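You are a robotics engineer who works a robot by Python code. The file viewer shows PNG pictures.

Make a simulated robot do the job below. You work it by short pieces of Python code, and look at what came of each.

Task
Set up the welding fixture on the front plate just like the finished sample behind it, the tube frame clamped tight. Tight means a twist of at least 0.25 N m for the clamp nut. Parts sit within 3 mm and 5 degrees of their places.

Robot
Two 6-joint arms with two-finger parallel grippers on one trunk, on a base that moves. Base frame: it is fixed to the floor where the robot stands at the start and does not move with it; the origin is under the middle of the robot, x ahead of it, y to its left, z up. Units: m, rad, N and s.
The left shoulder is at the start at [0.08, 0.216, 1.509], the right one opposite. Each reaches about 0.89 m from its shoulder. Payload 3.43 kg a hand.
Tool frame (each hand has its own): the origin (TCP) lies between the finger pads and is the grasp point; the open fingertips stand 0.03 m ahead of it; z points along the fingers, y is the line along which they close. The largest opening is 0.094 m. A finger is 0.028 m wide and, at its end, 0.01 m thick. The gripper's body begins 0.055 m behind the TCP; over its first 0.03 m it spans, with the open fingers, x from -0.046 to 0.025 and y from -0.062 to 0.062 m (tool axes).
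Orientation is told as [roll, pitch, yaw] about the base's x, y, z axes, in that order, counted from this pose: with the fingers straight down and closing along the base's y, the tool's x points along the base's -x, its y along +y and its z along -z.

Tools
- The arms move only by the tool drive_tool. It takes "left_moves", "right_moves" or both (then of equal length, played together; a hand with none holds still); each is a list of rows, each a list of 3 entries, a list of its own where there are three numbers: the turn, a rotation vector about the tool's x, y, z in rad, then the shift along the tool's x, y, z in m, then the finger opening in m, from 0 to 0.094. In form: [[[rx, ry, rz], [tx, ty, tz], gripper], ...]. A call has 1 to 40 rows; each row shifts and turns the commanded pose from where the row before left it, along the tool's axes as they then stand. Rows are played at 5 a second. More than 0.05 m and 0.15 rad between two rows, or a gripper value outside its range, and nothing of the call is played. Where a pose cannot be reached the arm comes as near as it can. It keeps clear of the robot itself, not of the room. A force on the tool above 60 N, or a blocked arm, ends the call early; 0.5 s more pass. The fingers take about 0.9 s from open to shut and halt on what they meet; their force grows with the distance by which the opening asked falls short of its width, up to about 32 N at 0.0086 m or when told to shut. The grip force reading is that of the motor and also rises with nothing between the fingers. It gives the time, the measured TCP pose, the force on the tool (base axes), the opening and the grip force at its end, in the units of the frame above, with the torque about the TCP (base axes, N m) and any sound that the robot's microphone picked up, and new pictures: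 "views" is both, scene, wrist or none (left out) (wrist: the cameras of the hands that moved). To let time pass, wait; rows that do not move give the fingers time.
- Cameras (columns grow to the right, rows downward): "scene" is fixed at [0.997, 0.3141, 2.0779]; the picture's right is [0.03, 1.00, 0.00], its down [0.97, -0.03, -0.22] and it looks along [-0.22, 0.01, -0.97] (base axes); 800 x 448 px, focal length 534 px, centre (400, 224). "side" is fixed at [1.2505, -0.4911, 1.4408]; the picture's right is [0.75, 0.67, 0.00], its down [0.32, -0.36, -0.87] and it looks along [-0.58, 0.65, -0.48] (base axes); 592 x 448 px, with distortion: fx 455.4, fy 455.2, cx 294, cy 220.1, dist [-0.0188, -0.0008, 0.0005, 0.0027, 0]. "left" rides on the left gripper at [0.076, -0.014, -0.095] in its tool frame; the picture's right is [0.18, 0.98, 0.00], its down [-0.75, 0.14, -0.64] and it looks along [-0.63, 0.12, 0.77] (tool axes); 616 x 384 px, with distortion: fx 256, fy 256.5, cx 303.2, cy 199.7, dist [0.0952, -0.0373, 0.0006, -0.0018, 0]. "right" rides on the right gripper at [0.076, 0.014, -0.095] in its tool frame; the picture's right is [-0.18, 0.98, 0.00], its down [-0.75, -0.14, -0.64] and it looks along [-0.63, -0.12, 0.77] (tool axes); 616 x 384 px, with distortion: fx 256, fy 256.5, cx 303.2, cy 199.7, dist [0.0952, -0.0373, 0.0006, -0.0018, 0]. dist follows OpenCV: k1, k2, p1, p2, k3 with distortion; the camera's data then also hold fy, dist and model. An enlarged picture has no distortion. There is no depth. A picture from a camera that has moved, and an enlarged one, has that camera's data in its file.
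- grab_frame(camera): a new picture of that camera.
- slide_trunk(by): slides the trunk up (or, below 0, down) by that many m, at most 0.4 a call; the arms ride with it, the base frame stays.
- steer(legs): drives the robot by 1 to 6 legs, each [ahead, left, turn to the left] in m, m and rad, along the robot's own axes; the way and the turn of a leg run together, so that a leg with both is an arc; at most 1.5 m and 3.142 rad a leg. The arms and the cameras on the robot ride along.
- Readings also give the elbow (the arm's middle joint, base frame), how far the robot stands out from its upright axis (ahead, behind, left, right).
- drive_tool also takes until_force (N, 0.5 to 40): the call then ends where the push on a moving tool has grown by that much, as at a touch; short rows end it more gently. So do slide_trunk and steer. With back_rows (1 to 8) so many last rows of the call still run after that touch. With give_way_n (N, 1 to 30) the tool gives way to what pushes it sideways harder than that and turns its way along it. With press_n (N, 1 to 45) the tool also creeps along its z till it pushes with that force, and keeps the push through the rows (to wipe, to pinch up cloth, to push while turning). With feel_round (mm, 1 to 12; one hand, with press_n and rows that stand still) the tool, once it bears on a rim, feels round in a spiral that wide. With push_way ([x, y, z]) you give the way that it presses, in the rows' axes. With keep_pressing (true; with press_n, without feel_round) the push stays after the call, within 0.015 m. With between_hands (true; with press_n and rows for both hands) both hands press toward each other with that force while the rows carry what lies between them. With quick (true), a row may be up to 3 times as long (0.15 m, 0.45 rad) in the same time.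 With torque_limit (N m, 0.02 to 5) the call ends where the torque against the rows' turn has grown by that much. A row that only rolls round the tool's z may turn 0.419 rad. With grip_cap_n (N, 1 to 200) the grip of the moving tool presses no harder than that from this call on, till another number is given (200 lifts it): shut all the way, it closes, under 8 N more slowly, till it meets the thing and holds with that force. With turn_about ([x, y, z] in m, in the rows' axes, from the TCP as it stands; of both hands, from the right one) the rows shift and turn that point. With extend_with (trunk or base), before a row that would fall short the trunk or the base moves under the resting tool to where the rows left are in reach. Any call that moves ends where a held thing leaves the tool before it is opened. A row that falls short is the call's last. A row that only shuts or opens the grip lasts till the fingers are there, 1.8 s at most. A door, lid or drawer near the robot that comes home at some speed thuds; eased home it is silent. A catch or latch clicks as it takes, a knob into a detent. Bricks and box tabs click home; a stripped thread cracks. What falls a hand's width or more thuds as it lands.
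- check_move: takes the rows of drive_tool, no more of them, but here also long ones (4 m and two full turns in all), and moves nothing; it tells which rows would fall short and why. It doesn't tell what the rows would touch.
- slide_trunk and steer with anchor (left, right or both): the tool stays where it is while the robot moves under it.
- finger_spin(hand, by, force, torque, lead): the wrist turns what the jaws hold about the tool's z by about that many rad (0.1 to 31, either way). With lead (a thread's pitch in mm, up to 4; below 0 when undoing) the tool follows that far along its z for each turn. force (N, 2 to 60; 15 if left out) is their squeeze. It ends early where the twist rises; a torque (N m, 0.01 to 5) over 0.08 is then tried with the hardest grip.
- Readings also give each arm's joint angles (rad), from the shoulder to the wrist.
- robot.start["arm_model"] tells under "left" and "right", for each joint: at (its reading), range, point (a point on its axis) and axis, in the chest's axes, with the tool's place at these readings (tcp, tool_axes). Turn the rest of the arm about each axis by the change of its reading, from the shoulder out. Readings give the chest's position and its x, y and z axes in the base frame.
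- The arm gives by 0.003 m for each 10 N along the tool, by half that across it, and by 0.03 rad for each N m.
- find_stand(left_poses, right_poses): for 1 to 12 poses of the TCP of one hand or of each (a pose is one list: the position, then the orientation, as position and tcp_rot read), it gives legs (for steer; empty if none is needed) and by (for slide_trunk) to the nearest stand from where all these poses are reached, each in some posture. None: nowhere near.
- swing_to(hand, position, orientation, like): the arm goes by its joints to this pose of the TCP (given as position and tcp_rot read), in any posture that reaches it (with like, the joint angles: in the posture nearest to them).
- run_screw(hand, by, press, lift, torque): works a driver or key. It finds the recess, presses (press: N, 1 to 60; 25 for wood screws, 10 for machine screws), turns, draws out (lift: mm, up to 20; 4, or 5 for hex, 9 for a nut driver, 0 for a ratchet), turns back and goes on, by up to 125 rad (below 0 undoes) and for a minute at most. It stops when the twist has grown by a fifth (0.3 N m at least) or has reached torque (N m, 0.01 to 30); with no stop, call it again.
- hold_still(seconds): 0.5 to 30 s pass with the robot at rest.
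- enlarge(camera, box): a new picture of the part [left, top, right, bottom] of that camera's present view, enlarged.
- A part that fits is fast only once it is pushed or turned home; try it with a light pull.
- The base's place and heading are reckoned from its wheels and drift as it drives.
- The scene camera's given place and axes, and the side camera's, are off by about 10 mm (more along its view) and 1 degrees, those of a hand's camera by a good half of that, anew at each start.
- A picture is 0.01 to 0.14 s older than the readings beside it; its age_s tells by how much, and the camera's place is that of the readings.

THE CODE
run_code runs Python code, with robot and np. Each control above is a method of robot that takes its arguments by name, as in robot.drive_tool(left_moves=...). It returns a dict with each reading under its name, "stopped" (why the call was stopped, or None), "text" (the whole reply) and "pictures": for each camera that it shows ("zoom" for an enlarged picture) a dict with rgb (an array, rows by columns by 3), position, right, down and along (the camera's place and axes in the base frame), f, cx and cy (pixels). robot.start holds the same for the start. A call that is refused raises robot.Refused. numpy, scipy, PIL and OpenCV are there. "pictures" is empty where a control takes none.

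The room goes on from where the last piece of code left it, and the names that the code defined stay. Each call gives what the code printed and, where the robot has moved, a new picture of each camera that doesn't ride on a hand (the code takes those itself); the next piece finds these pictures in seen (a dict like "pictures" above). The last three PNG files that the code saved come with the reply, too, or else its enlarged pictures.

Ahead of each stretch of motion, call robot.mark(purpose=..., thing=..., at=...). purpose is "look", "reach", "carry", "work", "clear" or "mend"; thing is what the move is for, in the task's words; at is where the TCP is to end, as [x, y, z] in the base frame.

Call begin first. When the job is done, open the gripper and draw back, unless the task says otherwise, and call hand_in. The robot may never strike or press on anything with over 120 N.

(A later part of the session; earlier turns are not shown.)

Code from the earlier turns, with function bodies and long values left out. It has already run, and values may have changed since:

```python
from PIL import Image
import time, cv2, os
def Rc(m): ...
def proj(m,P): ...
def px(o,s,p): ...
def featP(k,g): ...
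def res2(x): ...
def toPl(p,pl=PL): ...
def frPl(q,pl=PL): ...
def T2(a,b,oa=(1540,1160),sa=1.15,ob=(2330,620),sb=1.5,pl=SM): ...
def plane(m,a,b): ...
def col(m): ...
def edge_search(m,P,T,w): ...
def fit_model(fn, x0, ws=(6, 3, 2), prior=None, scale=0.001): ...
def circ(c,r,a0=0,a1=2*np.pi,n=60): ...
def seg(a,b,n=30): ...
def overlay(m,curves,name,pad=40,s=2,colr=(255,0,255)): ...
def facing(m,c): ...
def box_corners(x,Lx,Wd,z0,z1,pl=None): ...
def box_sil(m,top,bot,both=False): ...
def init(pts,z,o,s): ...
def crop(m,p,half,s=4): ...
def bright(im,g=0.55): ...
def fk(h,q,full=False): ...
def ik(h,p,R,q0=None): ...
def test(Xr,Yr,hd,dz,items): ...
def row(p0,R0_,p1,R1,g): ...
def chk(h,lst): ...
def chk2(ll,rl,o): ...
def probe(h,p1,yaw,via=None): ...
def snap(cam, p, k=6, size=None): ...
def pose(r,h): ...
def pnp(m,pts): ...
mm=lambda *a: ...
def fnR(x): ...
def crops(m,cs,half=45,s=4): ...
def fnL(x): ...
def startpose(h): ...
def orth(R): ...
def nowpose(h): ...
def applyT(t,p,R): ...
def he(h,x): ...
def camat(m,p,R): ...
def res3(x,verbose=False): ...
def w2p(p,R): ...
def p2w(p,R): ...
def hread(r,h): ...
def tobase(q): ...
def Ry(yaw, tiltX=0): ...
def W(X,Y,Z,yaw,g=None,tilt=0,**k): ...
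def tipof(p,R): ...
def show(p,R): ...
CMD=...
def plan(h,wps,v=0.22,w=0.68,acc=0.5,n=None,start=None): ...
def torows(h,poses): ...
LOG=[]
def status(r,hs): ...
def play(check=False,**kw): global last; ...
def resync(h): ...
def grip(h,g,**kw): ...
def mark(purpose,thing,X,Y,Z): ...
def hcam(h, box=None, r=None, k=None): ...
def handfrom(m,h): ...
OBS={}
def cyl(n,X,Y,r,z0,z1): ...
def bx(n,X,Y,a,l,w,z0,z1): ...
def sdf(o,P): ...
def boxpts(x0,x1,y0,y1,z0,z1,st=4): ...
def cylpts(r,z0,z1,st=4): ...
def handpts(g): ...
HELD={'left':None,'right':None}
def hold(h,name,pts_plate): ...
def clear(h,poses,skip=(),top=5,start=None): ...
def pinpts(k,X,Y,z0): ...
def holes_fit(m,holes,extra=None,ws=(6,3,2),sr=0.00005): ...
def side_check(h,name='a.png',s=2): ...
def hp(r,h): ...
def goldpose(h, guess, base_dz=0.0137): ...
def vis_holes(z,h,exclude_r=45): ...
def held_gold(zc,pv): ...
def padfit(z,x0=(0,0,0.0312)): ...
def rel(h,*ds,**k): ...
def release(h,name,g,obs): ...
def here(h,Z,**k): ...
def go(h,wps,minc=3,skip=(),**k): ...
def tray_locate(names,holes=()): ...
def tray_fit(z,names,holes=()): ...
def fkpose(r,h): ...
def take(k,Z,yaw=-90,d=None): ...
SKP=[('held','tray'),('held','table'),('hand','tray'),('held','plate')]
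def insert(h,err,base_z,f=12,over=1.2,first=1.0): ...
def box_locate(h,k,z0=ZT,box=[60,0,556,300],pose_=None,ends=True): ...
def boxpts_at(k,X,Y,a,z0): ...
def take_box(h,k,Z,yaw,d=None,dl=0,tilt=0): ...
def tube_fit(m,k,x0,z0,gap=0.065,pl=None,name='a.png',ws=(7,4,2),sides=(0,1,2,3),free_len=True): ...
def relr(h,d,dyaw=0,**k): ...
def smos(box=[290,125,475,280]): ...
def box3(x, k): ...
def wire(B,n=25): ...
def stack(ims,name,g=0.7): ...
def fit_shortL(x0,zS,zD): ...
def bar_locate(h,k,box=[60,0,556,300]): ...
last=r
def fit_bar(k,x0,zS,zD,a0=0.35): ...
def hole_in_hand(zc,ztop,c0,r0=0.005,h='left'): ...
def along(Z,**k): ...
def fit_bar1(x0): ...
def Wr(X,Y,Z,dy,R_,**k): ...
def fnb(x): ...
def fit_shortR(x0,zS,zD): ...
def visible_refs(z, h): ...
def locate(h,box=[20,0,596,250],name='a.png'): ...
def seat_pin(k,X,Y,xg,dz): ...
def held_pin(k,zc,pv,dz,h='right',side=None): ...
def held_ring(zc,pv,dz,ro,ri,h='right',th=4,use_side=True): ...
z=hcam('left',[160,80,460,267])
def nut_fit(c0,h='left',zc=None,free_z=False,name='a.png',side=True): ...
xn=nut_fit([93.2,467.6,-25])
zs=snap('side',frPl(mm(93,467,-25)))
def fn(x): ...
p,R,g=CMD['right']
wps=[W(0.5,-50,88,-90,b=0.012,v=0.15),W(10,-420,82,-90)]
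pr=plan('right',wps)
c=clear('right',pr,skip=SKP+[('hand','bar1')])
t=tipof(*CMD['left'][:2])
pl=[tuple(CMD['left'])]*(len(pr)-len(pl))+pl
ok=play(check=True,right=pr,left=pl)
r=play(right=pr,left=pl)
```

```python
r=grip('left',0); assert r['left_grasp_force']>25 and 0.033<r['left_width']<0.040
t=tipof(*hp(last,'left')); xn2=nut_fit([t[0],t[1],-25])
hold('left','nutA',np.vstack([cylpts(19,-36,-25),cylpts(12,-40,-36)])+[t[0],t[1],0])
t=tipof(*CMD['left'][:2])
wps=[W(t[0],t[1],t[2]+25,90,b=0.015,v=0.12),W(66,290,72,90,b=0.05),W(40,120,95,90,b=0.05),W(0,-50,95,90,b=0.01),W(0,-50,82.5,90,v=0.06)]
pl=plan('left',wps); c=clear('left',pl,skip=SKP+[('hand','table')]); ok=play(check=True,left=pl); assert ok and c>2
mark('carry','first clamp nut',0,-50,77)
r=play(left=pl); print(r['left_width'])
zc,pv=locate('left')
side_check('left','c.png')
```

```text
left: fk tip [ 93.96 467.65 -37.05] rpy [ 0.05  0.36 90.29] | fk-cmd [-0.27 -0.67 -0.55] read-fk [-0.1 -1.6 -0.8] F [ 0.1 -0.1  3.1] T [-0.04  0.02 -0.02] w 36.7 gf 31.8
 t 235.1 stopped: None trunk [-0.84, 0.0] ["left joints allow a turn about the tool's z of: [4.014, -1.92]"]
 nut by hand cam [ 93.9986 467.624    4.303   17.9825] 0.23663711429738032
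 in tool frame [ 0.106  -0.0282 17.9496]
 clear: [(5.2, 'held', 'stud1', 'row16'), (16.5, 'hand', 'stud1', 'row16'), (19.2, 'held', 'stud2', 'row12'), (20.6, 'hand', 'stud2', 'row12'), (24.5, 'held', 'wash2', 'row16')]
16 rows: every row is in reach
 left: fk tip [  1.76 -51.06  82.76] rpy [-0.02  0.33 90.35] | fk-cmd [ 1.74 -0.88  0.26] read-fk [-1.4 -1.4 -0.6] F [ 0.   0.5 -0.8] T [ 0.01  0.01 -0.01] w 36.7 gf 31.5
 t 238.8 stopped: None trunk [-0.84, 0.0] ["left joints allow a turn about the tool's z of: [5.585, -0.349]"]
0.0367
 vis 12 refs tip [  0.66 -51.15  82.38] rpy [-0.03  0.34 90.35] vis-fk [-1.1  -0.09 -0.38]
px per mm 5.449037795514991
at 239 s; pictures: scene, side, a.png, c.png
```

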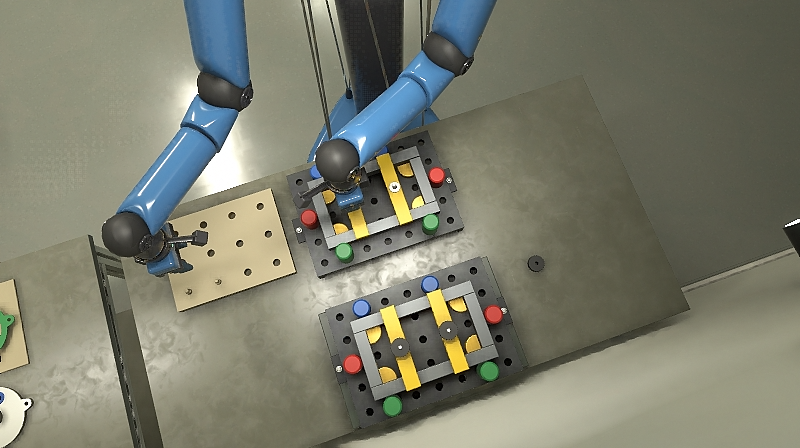

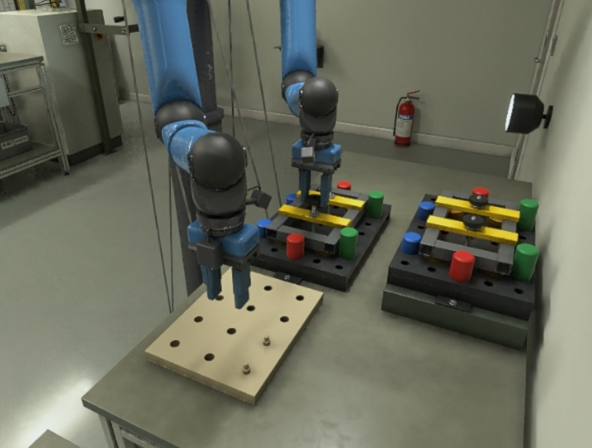

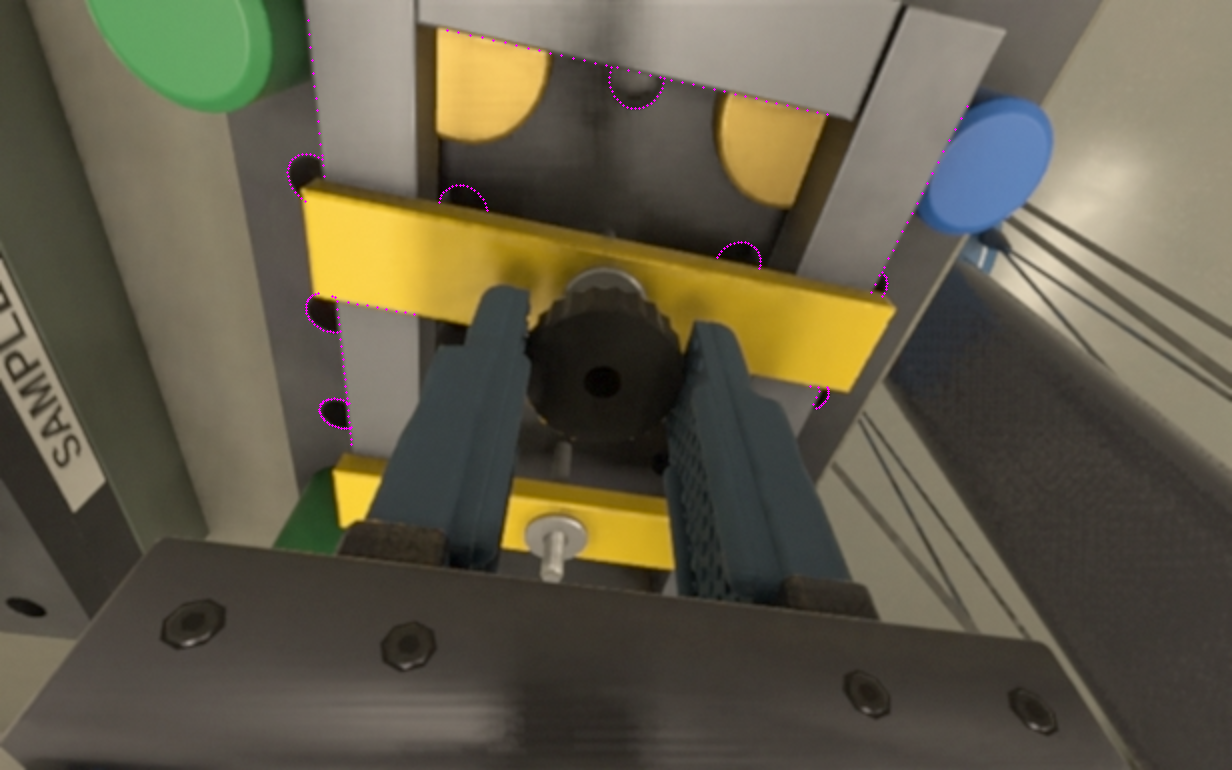

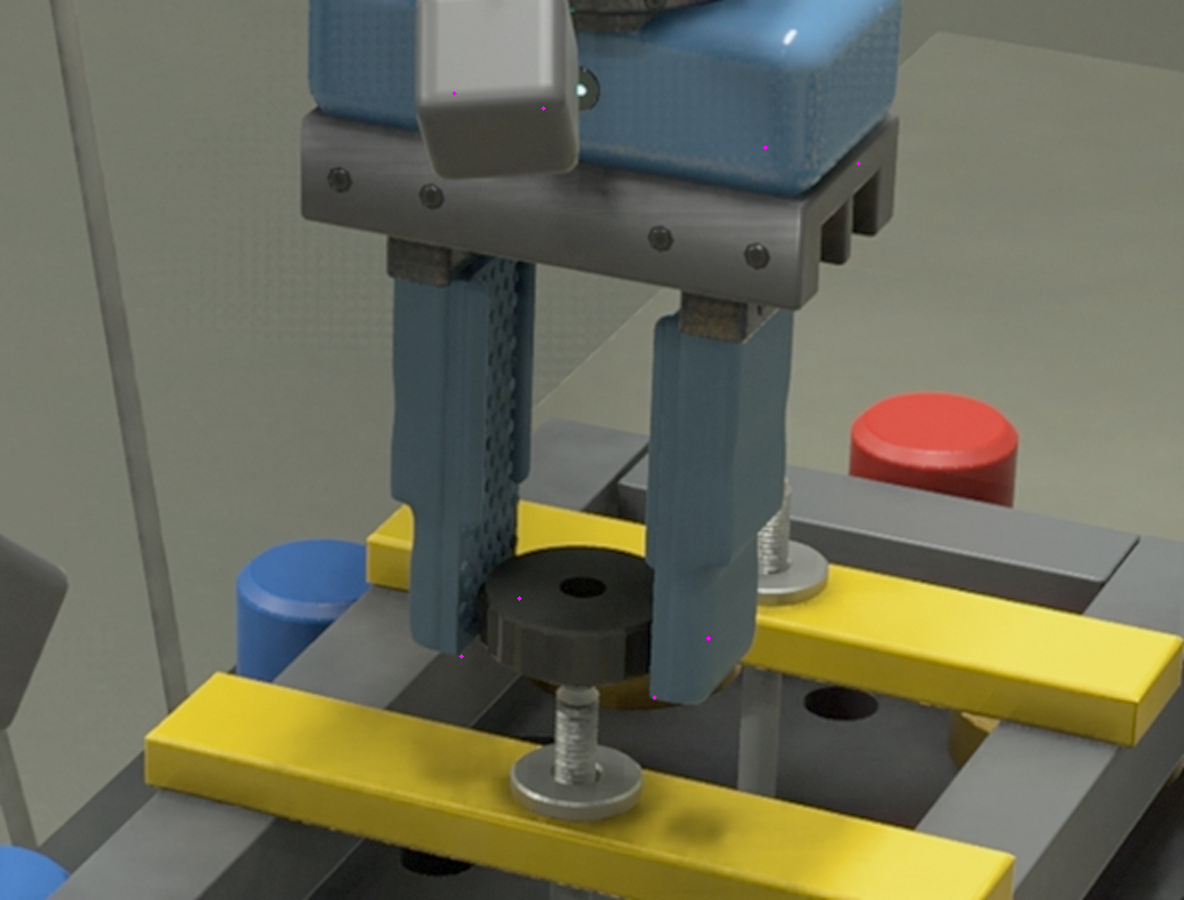

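```python
def held_nut(zc,pv,Ys,dz=12,h='left'):
    tp=tipof(*pv); zs=snap('side',frPl(tp/1000)); z2=camat(hcam(h,[200,110,420,247]),zc['position'],Rc(zc))
    def fs(x):
        c=frPl([x[0],Ys/1000,0.062]); a=facing(zs,c); o=[]
        for s in(-1,1):
            q=c+0.004*np.array([np.cos(a+s*np.pi/2),np.sin(a+s*np.pi/2),0]); o.append((zs,*seg(q+[0,0,-0.003],q+[0,0,0.007],20)))
        return o
    xs,e,n=fit_model(fs,[0.0],ws=(4,2)); print(' stud X by side',xs*1000,e)
    def fn(x):
        c=frPl(x[:3]); aD=facing(zs,c); aH=facing(z2,c)
        return [(z2,*circ(c,0.0043,n=60)),(z2,*circ(c,0.018,aH-0.9,aH+0.9)),(zs,*circ(c,0.0043,n=40)),(zs,*circ(c,0.018,aD+2.6,aD+4.2))]
    x,e,n=fit_model(fn,tp/1000+[0,0,dz/1000],ws=(7,4,2)); print(' nut top',x*1000,e,'from tip',x[:3]*1000-tp)
    a=overlay(zs,[P for m,P,T in fn(x)[2:]+fs(xs)],None,s=4,pad=30); b=overlay(z2,[P for m,P,T in fn(x)[:2]]+[circ(frPl(mm(0,Ys,55)),0.012)[0]],None,s=1.5,pad=100)
    stack([a,b],'b.png',0.65); return x*1000,xs[0]*1000
xnn,xs=held_nut(zc,pv,-50)
```

```text
stud X by side [0.0526] 0.23703556458956432
 nut top [  0.7275 -51.4116  94.8515] 0.2406875714753282 from tip [ 0.0706 -0.2619 12.4738]
at 239 s; pictures: b.png
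```

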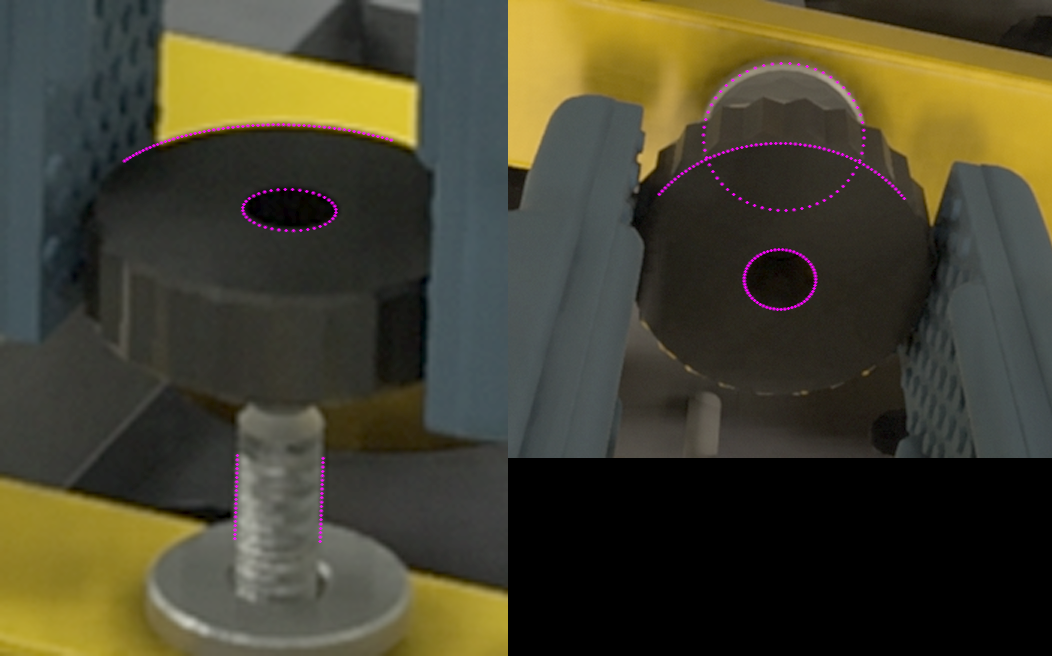

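```python
r=play(left=plan('left',[relr('left',(-0.7,1.25,-4.0))],v=0.015),until_force=5)
if r['stopped']: resync('left')
zc,pv=locate('left',name=None); xnn,xs=held_nut(zc,pv,-50)
```

```text
left: fk tip [  1.11 -50.    79.43] rpy [-0.02  0.33 90.23] | fk-cmd [ 1.8  -1.07  0.93] read-fk [-0.9 -0.9 -1.5] F [-0.1  0.3  0.4] T [0.03 0.   0.  ] w 36.7 gf 31.8
 t 239.6 stopped: None trunk [-0.84, 0.0] ["left joints allow a turn about the tool's z of: [5.585, -0.349]"]
 vis 12 refs tip [ -0.13 -49.62  78.38] rpy [-0.03  0.34 90.23] vis-fk [-1.24  0.38 -1.06]
 stud X by side [0.0303] 0.028492765272652293
 nut top [ -0.1046 -49.7523  90.5943] 0.2388362787455779 from tip [ 0.0215 -0.1319 12.2183]
at 240 s; pictures: scene, side, b.png
```

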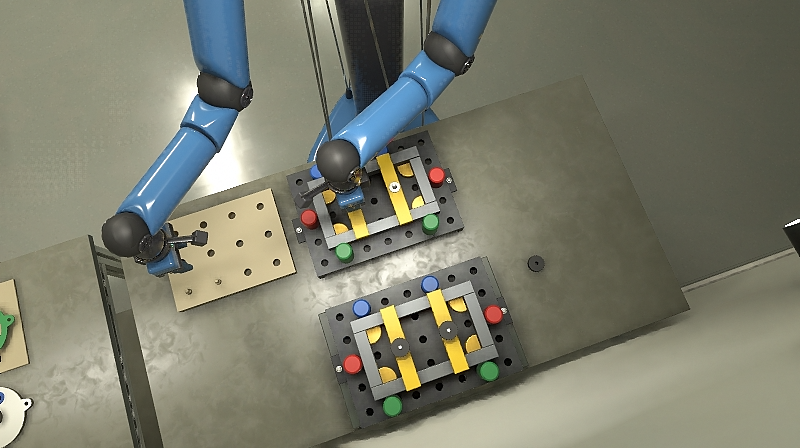

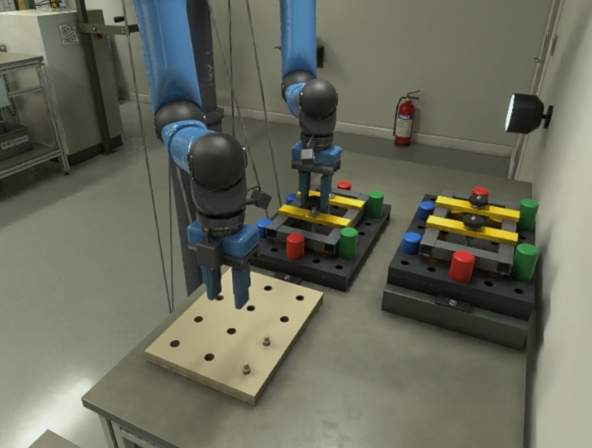

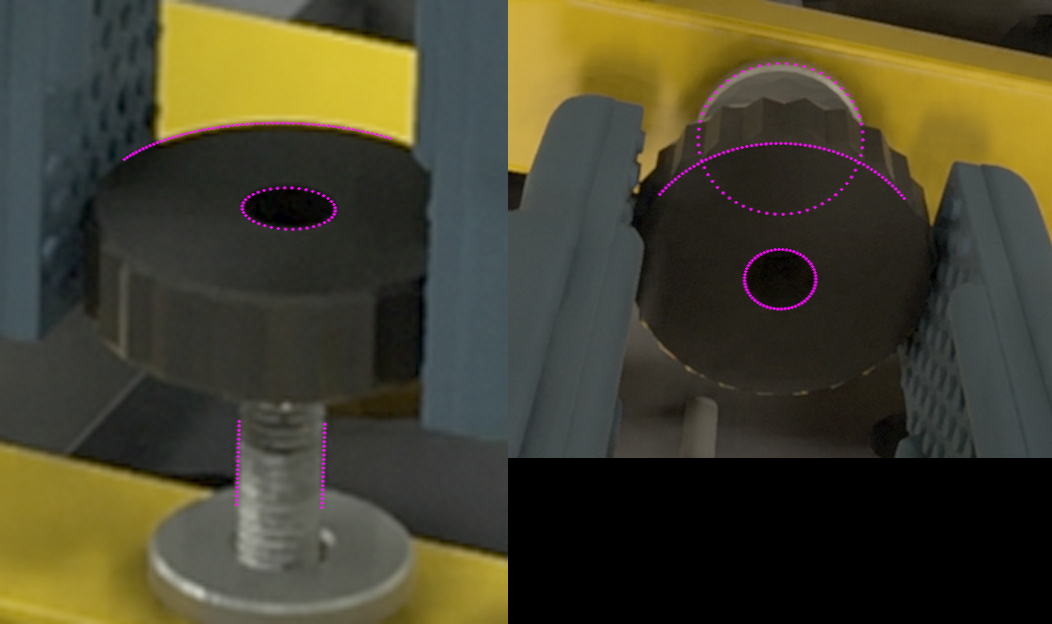

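```python
r=play(left=plan('left',rel('left',(0.1,-0.15,-14)),v=0.008),until_force=4)
if r['stopped']: resync('left')
print(r['text'])
zc,pv=locate('left',name=None); xnn,xs=held_nut(zc,pv,-50)
```

```text
left: fk tip [  0.85 -49.57  64.53] rpy [ 0.01  0.29 90.24] | fk-cmd [ 1.45 -0.52  0.03] read-fk [-0.4 -1.9 -1.4] F [ 0.5 -0.7  0. ] T [0.   0.   0.01] w 36.7 gf 32.2
 t 241.7 stopped: None trunk [-0.84, 0.0] ["left joints allow a turn about the tool's z of: [5.585, -0.349]"]
clock: 241.7
left_position: [0.6809, 0.2184, 0.9928]
left_tcp_rot: [-0.001, 0.006, 1.863]
left_force: [0.7, -0.5, 0.0]
left_wrist_torque: [0.0, 0.0, 0.01]
left_width: 0.0367
left_grasp_force: 32.2
left_joint angles: [-0.771, 0.166, 0.0, 1.651, 0.003, -1.813, 2.599]
left_elbow: [0.4445, 0.4351, 1.1553]
right_position: [0.7955, -0.1338, 1.0082]
right_tcp_rot: [0.001, 0.0, -1.281]
right_force: [0.3, 0.4, -1.0]
right_wrist_torque: [0.02, 0.01, -0.01]
right_width: 0.04
right_grasp_force: 0.0
right_joint angles: [0.494, 0.279, 0.0, 1.55, 0.0, -1.827, 0.82]
right_elbow: [0.5087, 0.0063, 1.1732]
left joints allow a turn about the tool's z of: [5.585, -0.349]
trunk travel left (down, up): [-0.84, 0.0]
robot x, y, heading: [0.3031, 0.2816, 0.037]
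stands out: [0.531, 0.371, 0.349, 0.482]
chest position: [0.3024, 0.2787, 1.5084]
chest axes: [[0.9993, 0.0369, -0.0002], [-0.0369, 0.9993, 0.0001], [0.0002, -0.0001, 1.0]]
 vis 12 refs tip [  0.02 -49.72  63.97] rpy [ 0.    0.29 90.24] vis-fk [-0.83 -0.14 -0.56]
 stud X by side [-0.2905] 0.768593401456851
 nut top [  0.1098 -50.0916  76.6748] 0.24953605388206557 from tip [ 0.0897 -0.3745 12.7037]
at 242 s; pictures: scene, side, b.png
```

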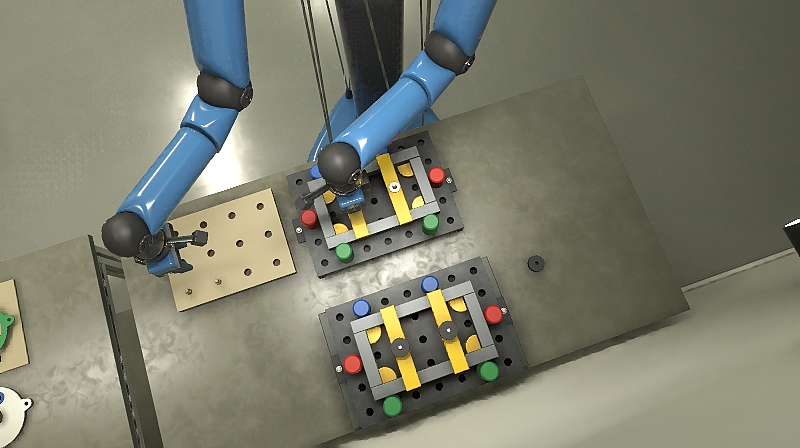

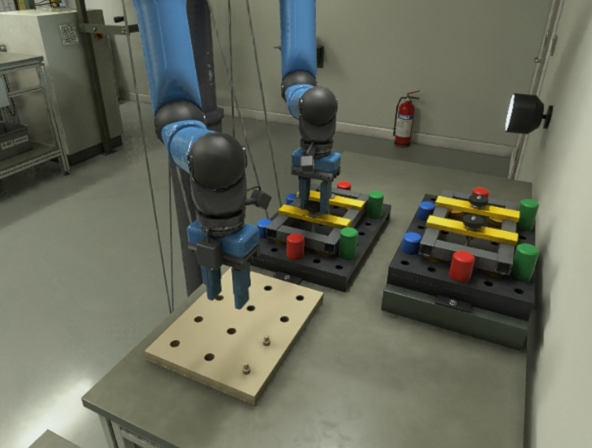

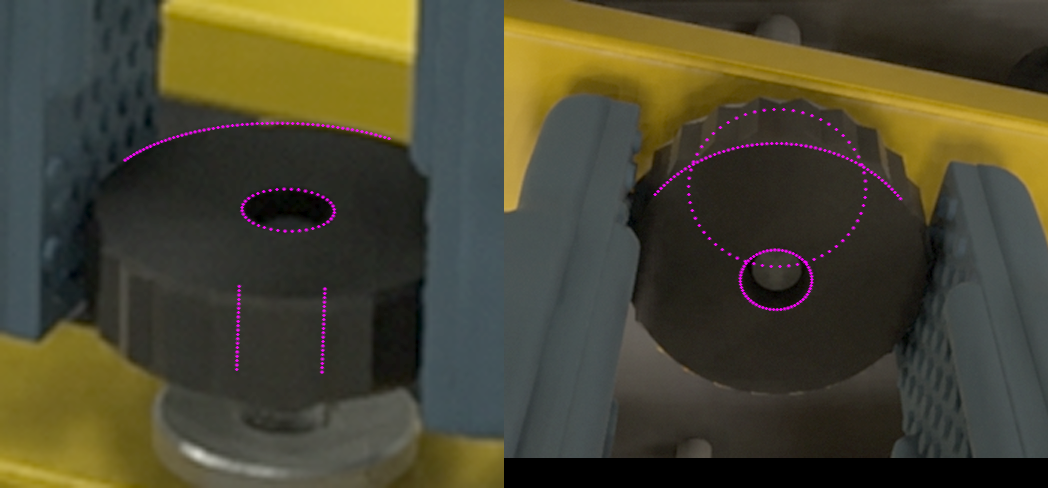

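```python
r=play(left=plan('left',rel('left',(0,0,-8)),v=0.006),until_force=4)
if r['stopped']: resync('left')
zc,pv=locate('left',name=None); xnn,xs=held_nut(zc,pv,-50,dz=12.4)
```

```text
left: fk tip [  1.35 -49.96  63.58] rpy [-0.1   0.36 90.26] | fk-cmd [ 1.9  -0.87  7.08] read-fk [-1.1 -0.  -0.5] F [0.3 1.2 1.1] T [0.01 0.01 0.05] w 36.7 gf 31.9
 t 243.1 stopped: stopped in row 5 (left hand): the force on the tool changed by as much as was asked; the commanded pose now lies on the row's line, as far along as the tool got trunk [-0.84, 0.0] ["left joints allow a turn about the tool's z of: [5.585, -0.349]", "stopped in row 5 (left hand): the force on the tool changed by as much as was asked; the commanded pose now lies on the row's line, as far along as the tool got"]
 vis 12 refs tip [ -0.18 -49.5   62.47] rpy [-0.1   0.36 90.25] vis-fk [-1.53  0.46 -1.11]
 stud X by side [0.0489] 0.6248238089596659
 nut top [ -0.1882 -49.6322  74.6622] 0.07085189161062355 from tip [-0.0108 -0.1303 12.1892]
at 243 s; pictures: scene, side, b.png
```

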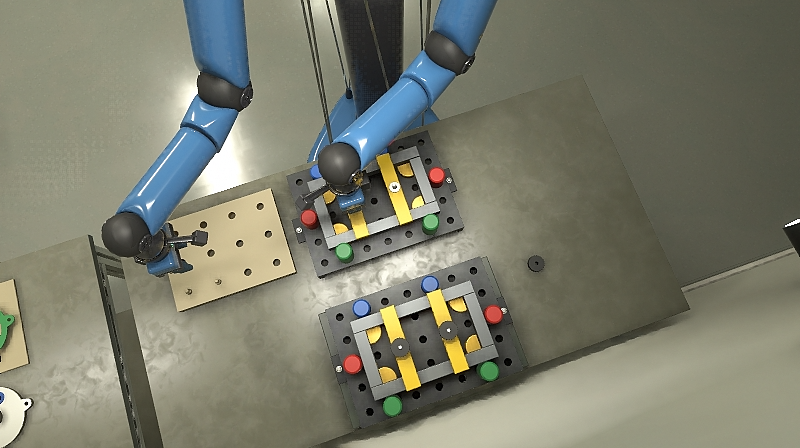

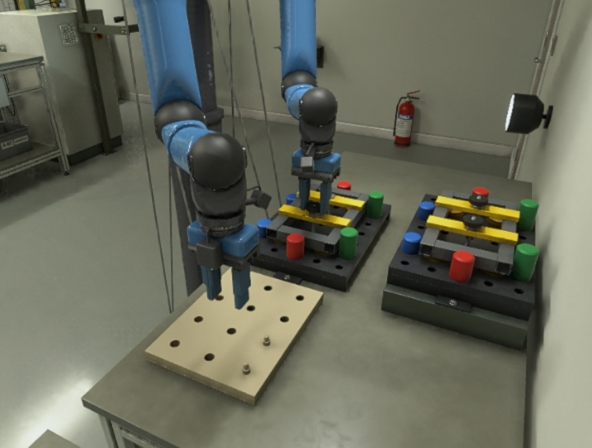

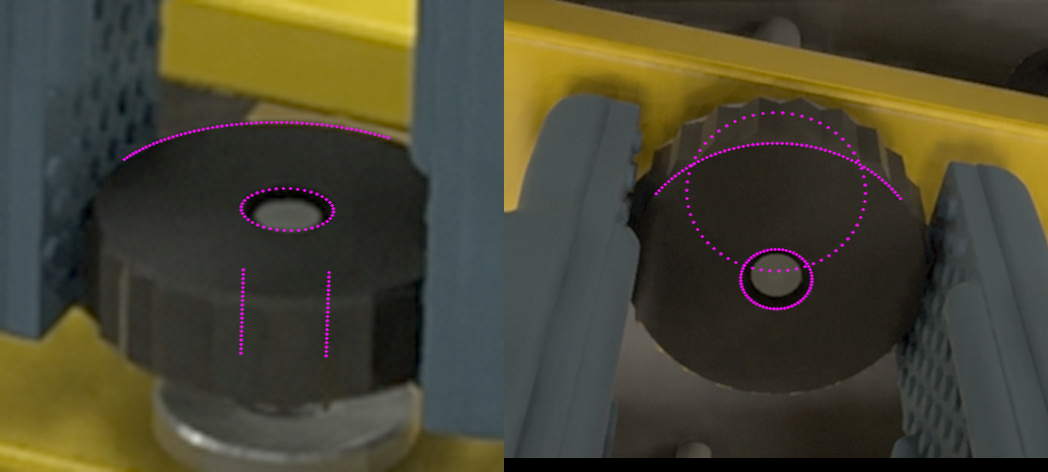

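```python
def nut_h(Ys,z0,name='b.png'):
    # nut top height from the side camera, axis known
    zs=snap('side',frPl(mm(0,Ys,70))); c=frPl(mm(0,Ys,z0)); a=facing(zs,c)
    im=cv2.resize(bright(zs['rgb'],0.6),None,fx=3,fy=3,interpolation=cv2.INTER_CUBIC)
    u=(proj(zs,c)+0.5)*3
    for P in [circ(c,0.018,n=50)[0],circ(frPl(mm(0,Ys,74.2)),0.003,n=16)[0]]:
        for q in (proj(zs,P)+0.5)*3-0.5: cv2.circle(im,(int(round(q[0])),int(round(q[1]))),1,(255,0,255),-1)
    im=im[max(0,int(u[1])-250):int(u[1])+300,max(0,int(u[0])-400):int(u[0])+400]
    if name: Image.fromarray(im).save(name)
    return im
mark('work','first clamp nut',0,-50,58.5)
rows=[[[0,0,0.3],[0,0,0.00125*0.3/(2*np.pi)],0.0]]*15
r=robot.drive_tool(left_moves=rows,press_n=4,torque_limit=0.2); last=r; LOG.append(r); resync('left'); status(r,['left']); print(r['text'])
nut_h(-50,74)
z=hcam('left',[200,110,420,247]); Image.fromarray(cv2.resize(bright(z['rgb'],0.65),None,fx=1.5,fy=1.5)).save('a.png')
```

```text
left: fk tip [  0.77 -49.6   61.97] rpy [  -0.1    -0.02 -167.66] | fk-cmd [0. 0. 0.] read-fk [ 0.  -1.9 -0.4] F [-0.7  0.8  3.3] T [ 0.01 -0.01  0.01] w 36.7 gf 32.1
 t 246.6 stopped: None trunk [-0.84, 0.0] ["left joints allow a turn about the tool's z of: [1.047, -4.887]"]
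clock: 246.6
left_position: [0.6813, 0.2183, 0.9912]
left_tcp_rot: [-0.003, -0.002, -2.639]
left_force: [-0.9, 0.6, 3.3]
left_wrist_torque: [0.01, -0.01, 0.01]
left_width: 0.0367
left_grasp_force: 32.1
left_joint angles: [-0.773, 0.169, 0.0, 1.639, 0.0, -1.81, -1.901]
left_elbow: [0.4475, 0.4325, 1.1594]
right_position: [0.7951, -0.1336, 1.0084]
right_tcp_rot: [0.001, 0.0, -1.281]
right_force: [-0.1, -0.8, 0.0]
right_wrist_torque: [0.03, -0.03, 0.01]
right_width: 0.04
right_grasp_force: 0.1
right_joint angles: [0.494, 0.279, 0.0, 1.55, 0.0, -1.827, 0.82]
right_elbow: [0.5087, 0.0063, 1.1732]
left joints allow a turn about the tool's z of: [1.047, -4.887]
trunk travel left (down, up): [-0.84, 0.0]
robot x, y, heading: [0.3031, 0.2816, 0.037]
stands out: [0.53, 0.371, 0.349, 0.482]
chest position: [0.3018, 0.2789, 1.5084]
chest axes: [[0.9993, 0.0369, 0.0001], [-0.0369, 0.9993, 0.0], [-0.0001, 0.0, 1.0]]
at 247 s; pictures: scene, side, b.png, a.png
```

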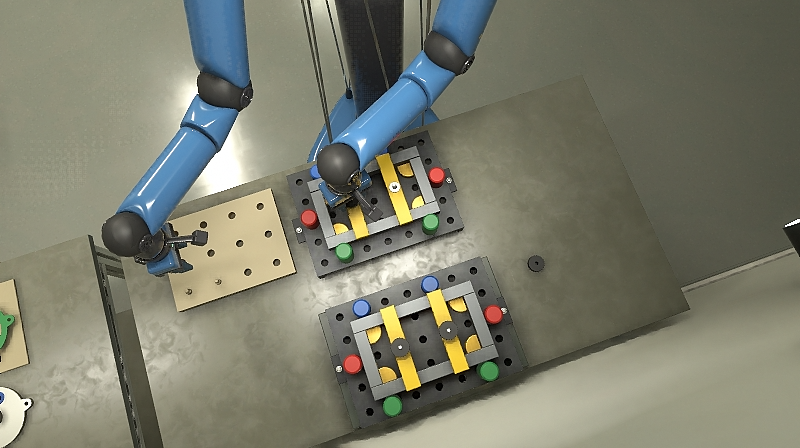

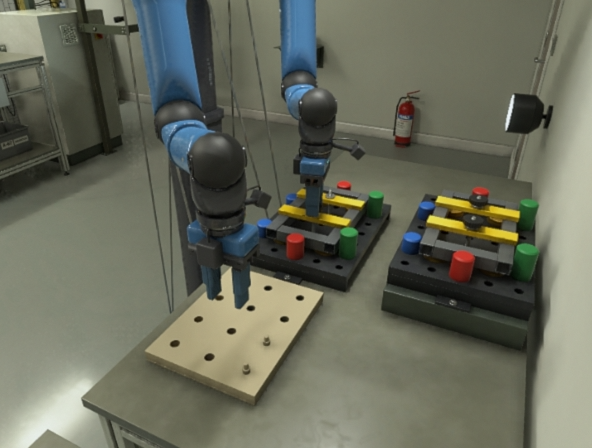

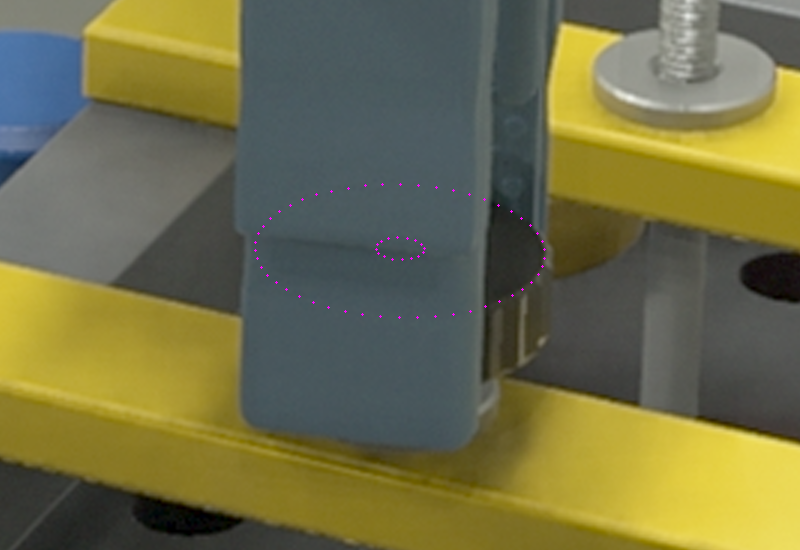

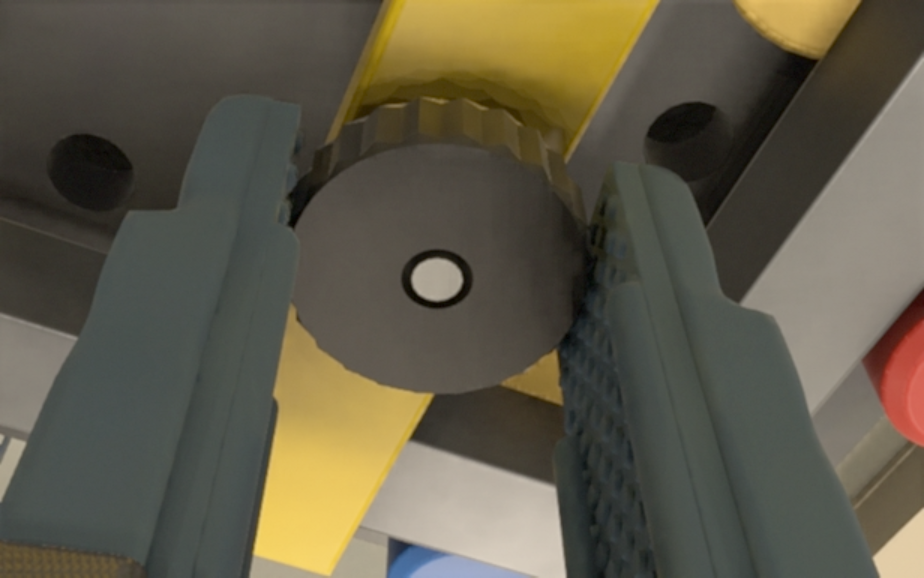

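```python
r=robot.finger_spin(hand='left',by=27,force=15,torque=0.4,lead=1.25); last=r; LOG.append(r); resync('left'); CMD['left'][2]=r['left_width']; status(r,['left']); print(r['text'])
nut_h(-50,70)
z=hcam('left',[200,110,420,247]); Image.fromarray(cv2.resize(bright(z['rgb'],0.65),None,fx=1.5,fy=1.5)).save('a.png')
```

```text
left: fk tip [  0.44 -49.97  59.4 ] rpy [ -0.26  -0.63 152.03] | fk-cmd [0. 0. 0.] read-fk [-0.1 -0.8  0.3] F [-0.5 -0.   0.3] T [ 0.01 -0.   -0.01] w 57.0 gf 0.1
 t 305.9 stopped: None trunk [-0.84, 0.0] ['fingers rolled: 16.406', 'strokes: 6']
clock: 305.9
left_position: [0.6809, 0.2187, 0.9893]
left_tcp_rot: [-0.005, -0.011, 2.944]
left_force: [-0.5, -0.2, 0.3]
left_mean force: [-0.29, 0.01, -0.65]
left_wrist_torque: [0.01, 0.0, -0.01]
left_width: 0.057
left_grasp_force: 0.1
left_joint angles: [-0.773, 0.175, 0.0, 1.623, 0.002, -1.81, -2.604]
left_elbow: [0.4468, 0.4281, 1.1614]
right_position: [0.7954, -0.1338, 1.0082]
right_tcp_rot: [0.001, 0.0, -1.281]
right_force: [0.9, -0.4, 0.7]
right_mean force: [0.09, -0.01, -0.07]
right_wrist_torque: [0.0, -0.01, 0.0]
right_width: 0.04
right_grasp_force: 0.0
right_joint angles: [0.494, 0.279, 0.0, 1.548, 0.0, -1.827, 0.82]
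right_elbow: [0.5087, 0.0063, 1.1732]
trunk travel left (down, up): [-0.84, 0.0]
robot x, y, heading: [0.3031, 0.2816, 0.037]
stands out: [0.531, 0.371, 0.349, 0.482]
chest position: [0.3023, 0.2787, 1.5084]
chest axes: [[0.9993, 0.0369, -0.0002], [-0.0369, 0.9993, 0.0001], [0.0002, -0.0001, 1.0]]
fingers rolled: 16.406
strokes: 6
at 306 s; pictures: scene, side, b.png, a.png
```

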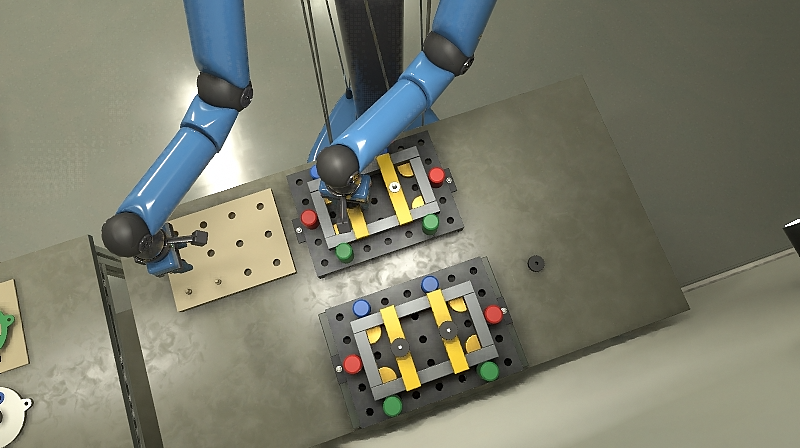

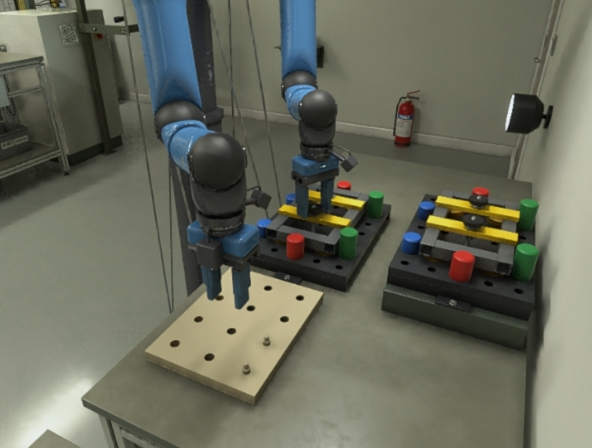

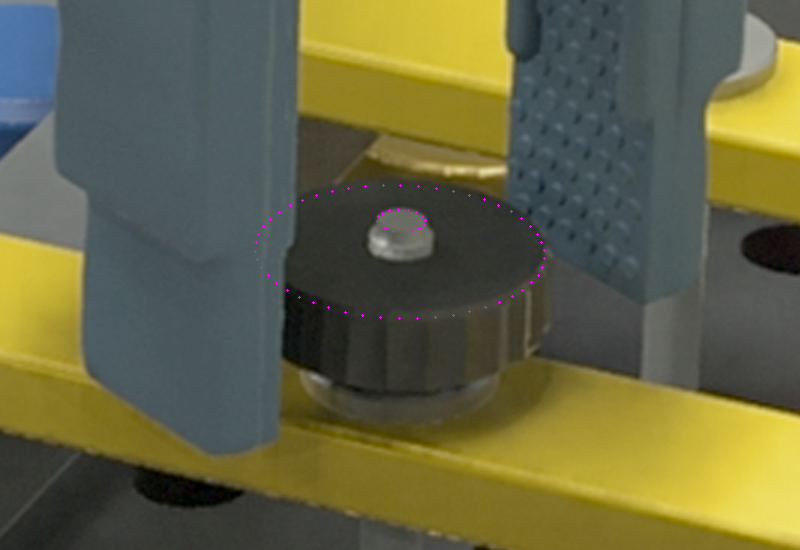

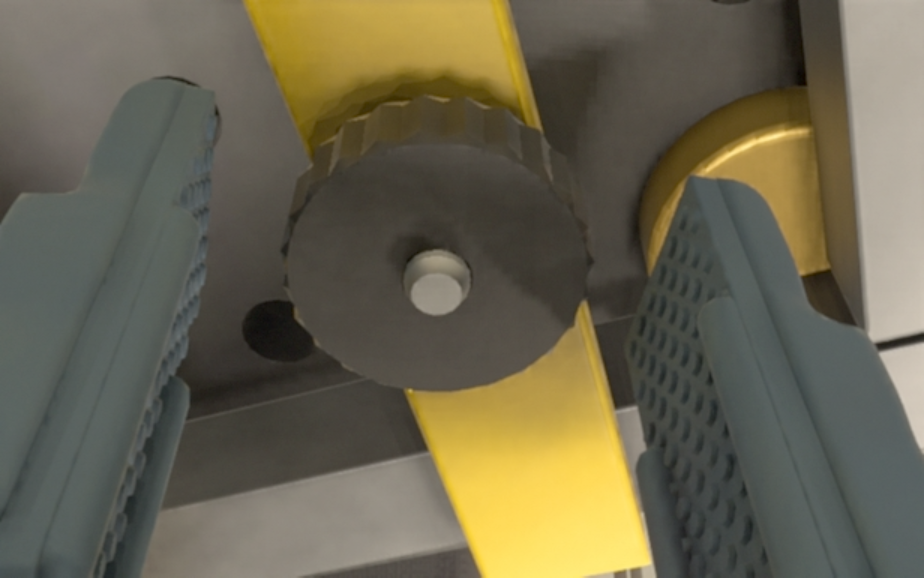

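```python
print({k:v for k,v in r.items() if k not in('text','pictures') and not k.startswith(('left_','right_'))})
def nut_top(X,Y,z0,zs=None,arcs=((-0.6,1.2),(2.4,3.9))):
    zs=zs or snap('side',frPl(mm(X,Y,z0)))
    def fn(x):
        c=frPl([x[0],Y/1000,x[1]]); a=facing(zs,c); return [(zs,*circ(c,0.018,a+a0,a+a1)) for a0,a1 in arcs]
    x,e,n=fit_model(fn,[X/1000,z0/1000],ws=(4,2,2))
    def f2(y): return [(zs,*circ(frPl([y[0],Y/1000,y[1]]),0.003,n=40))]
    y,e2,n=fit_model(f2,[X/1000,x[1]+0.004],ws=(3,2))
    print(' nut top',x*1000,round(e,2),'stud top',y*1000,round(e2,2),'stud stands out',round((y[1]-x[1])*1000,2))
    return overlay(zs,[P for m,P,T in fn(x)+f2(y)],None,s=4,pad=50)
ims=[nut_top(0,-50,70.3),nut_top(330,-50,120.3),nut_top(330,50,120.3)]
stack(ims,'b.png',0.65)
```

```text
{'stopped': None, 'clock': 305.9, 'trunk travel left (down, up)': [-0.84, 0.0], 'robot x, y, heading': [0.3031, 0.2816, 0.037], 'stands out': [0.531, 0.371, 0.349, 0.482], 'chest position': [0.3023, 0.2787, 1.5084], 'chest axes': [[0.9993, 0.0369, -0.0002], [-0.0369, 0.9993, 0.0001], [0.0002, -0.0001, 1.0]], 'fingers rolled': 16.406, 'strokes': 6}
 nut top [-0.0637 70.9248] 0.26 stud top [ 0.0284 74.2304] 0.19 stud stands out 3.31
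 nut top [330.2538 120.6945] 0.01 stud top [330.2172 124.2303] 0.04 stud stands out 3.54
 nut top [330.3025 120.7051] 0.01 stud top [330.1793 124.1925] 0.01 stud stands out 3.49
at 306 s; pictures: none, as the robot has not moved
```

```python
r=robot.finger_spin(hand='left',by=6,force=15,torque=0.4,lead=1.25); last=r; LOG.append(r); resync('left'); CMD['left'][2]=r['left_width']; status(r,['left'])
print({k:v for k,v in r.items() if k not in('text','pictures') and not k.startswith(('left_','right_'))})
nut_h(-50,70.7)
z=hcam('left',[20,0,596,359]); Image.fromarray(cv2.resize(bright(z['rgb'],0.75),None,fx=2,fy=2)).save('a.png')
```

```text
left: fk tip [  1.73 -50.42  56.63] rpy [  0.36   0.45 -32.19] | fk-cmd [0. 0. 0.] read-fk [ 0.3 -0.6 -0.9] F [-0.1  0.  -0.5] T [ 0.    0.   -0.05] w 56.4 gf 0.1
 t 351.3 stopped: the twist at the wrist rose to the torque asked for trunk [-0.84, 0.0] ['fingers rolled: 5.061', 'strokes: 5', 'stopped: the twist at the wrist rose to the torque asked for']
{'stopped': 'the twist at the wrist rose to the torque asked for', 'clock': 351.3, 'trunk travel left (down, up)': [-0.84, 0.0], 'robot x, y, heading': [0.3031, 0.2816, 0.037], 'stands out': [0.531, 0.371, 0.349, 0.482], 'chest position': [0.3024, 0.2787, 1.5084], 'chest axes': [[0.9993, 0.0369, -0.0002], [-0.0369, 0.9993, 0.0001], [0.0002, -0.0001, 1.0]], 'fingers rolled': 5.061, 'strokes': 5}
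at 351 s; pictures: scene, side, b.png, a.png
```

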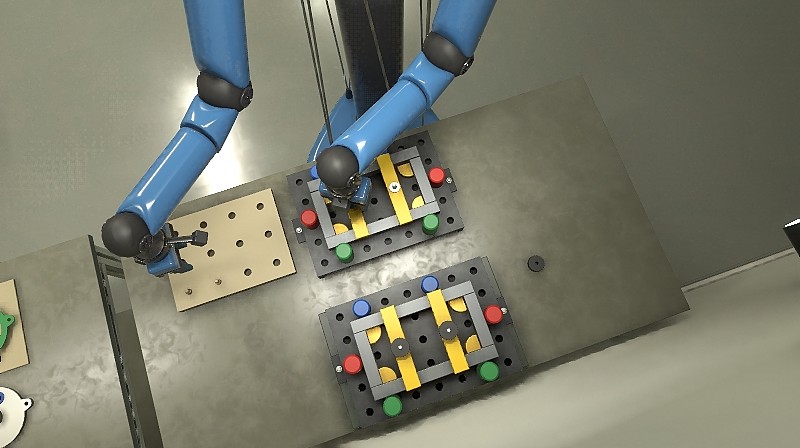

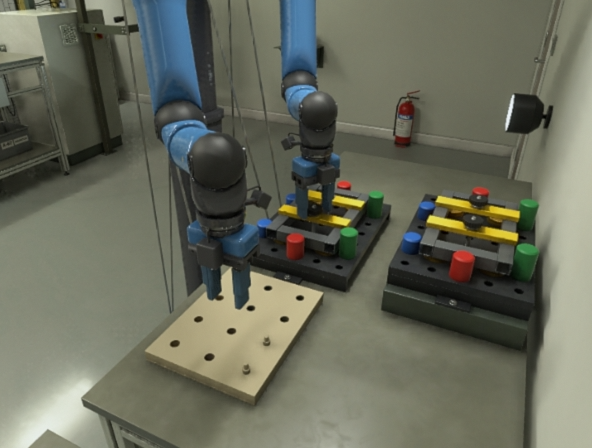

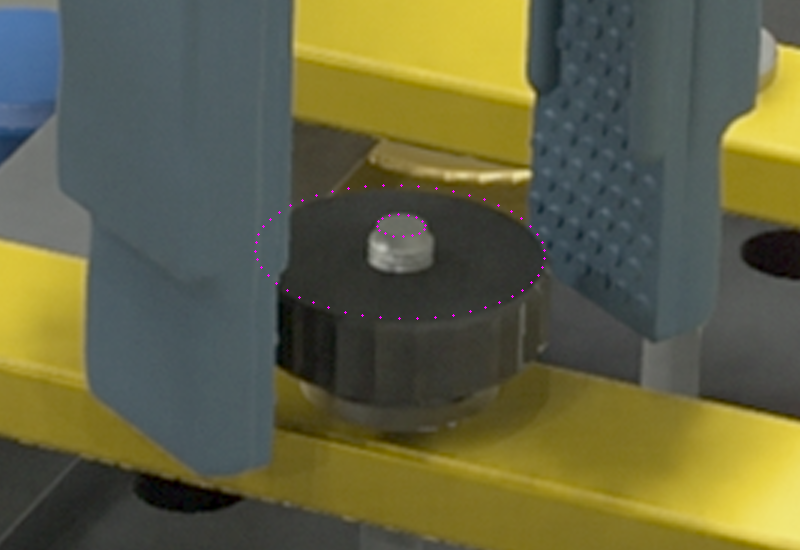

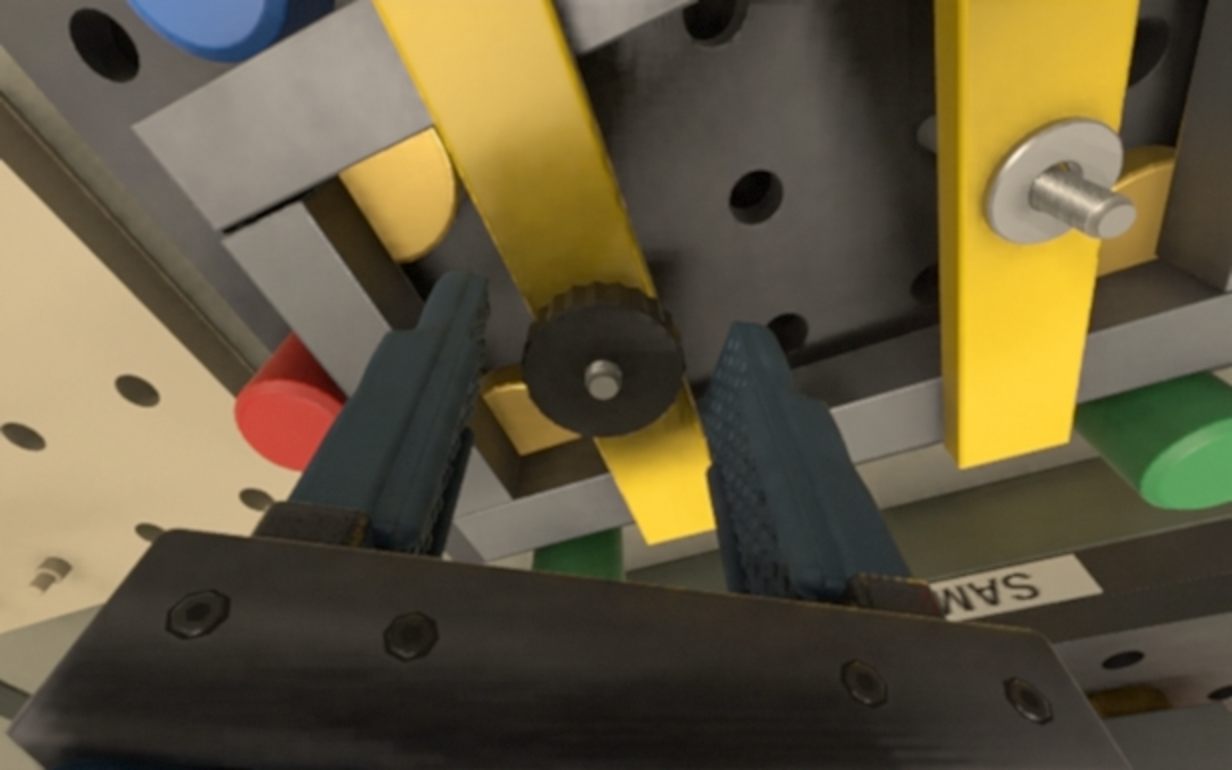

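```python
im=nut_top(0,-50,70.3); stack([im],'b.png',0.65)
zc,pv=locate('left',box=[20,0,596,300])
z=zc
def bar_edges(zc,Y):
    def fn(x):
        t,b=box_corners(np.array([0,x[0],x[1]]),0.150,0.030,0.039,0.0508)
        return [(zc,*seg(t[0],t[1],60)),(zc,*seg(t[2],t[3],60))]
    x,e,n=fit_model(fn,[Y/1000,0],ws=(4,2)); print(' bar Y',x[0]*1000,'deg',np.degrees(x[1]),e,n)
bar_edges(zc,-50)
HELD['left']=None; OBS['nutA']=('c',0,-50,19,55,71)
print(last['left_joint angles'])
t=tipof(*CMD['left'][:2])
wps=[W(t[0],t[1],86,-32,b=0.008,v=0.12),W(60,30,92,0,g=52,b=0.04),W(175,225,80,55,b=0.05),W(254.3,305.4,20,90,b=0.025),W(254.3,305.4,-18,90,v=0.1)]
pl=plan('left',wps); c=clear('left',pl,skip=SKP); ok=play(check=True,left=pl)
```

```text
nut top [-0.1631 69.9368] 0.2 stud top [ 0.0228 74.1981] 0.16 stud stands out 4.26
 vis 12 refs tip [  0.72 -50.31  56.09] rpy [  0.36   0.45 -32.19] vis-fk [-1.01  0.11 -0.54]
 bar Y -49.547362036476194 deg -0.5862315289499467 0.5369215989804079 120
[-0.773, 0.176, 0.0, 1.613, -0.002, -1.799, 0.463]
 clear: [(7.6, 'hand', 'bar1', 'row1'), (7.7, 'hand', 'nutA', 'row2'), (9.9, 'hand', 'nutB', 'row21'), (13.1, 'hand', 'stud1', 'row3'), (16.0, 'hand', 'wash2', 'row1')]
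21 rows: every row is in reach
at 351 s; pictures: scene, side, b.png, a.png
```

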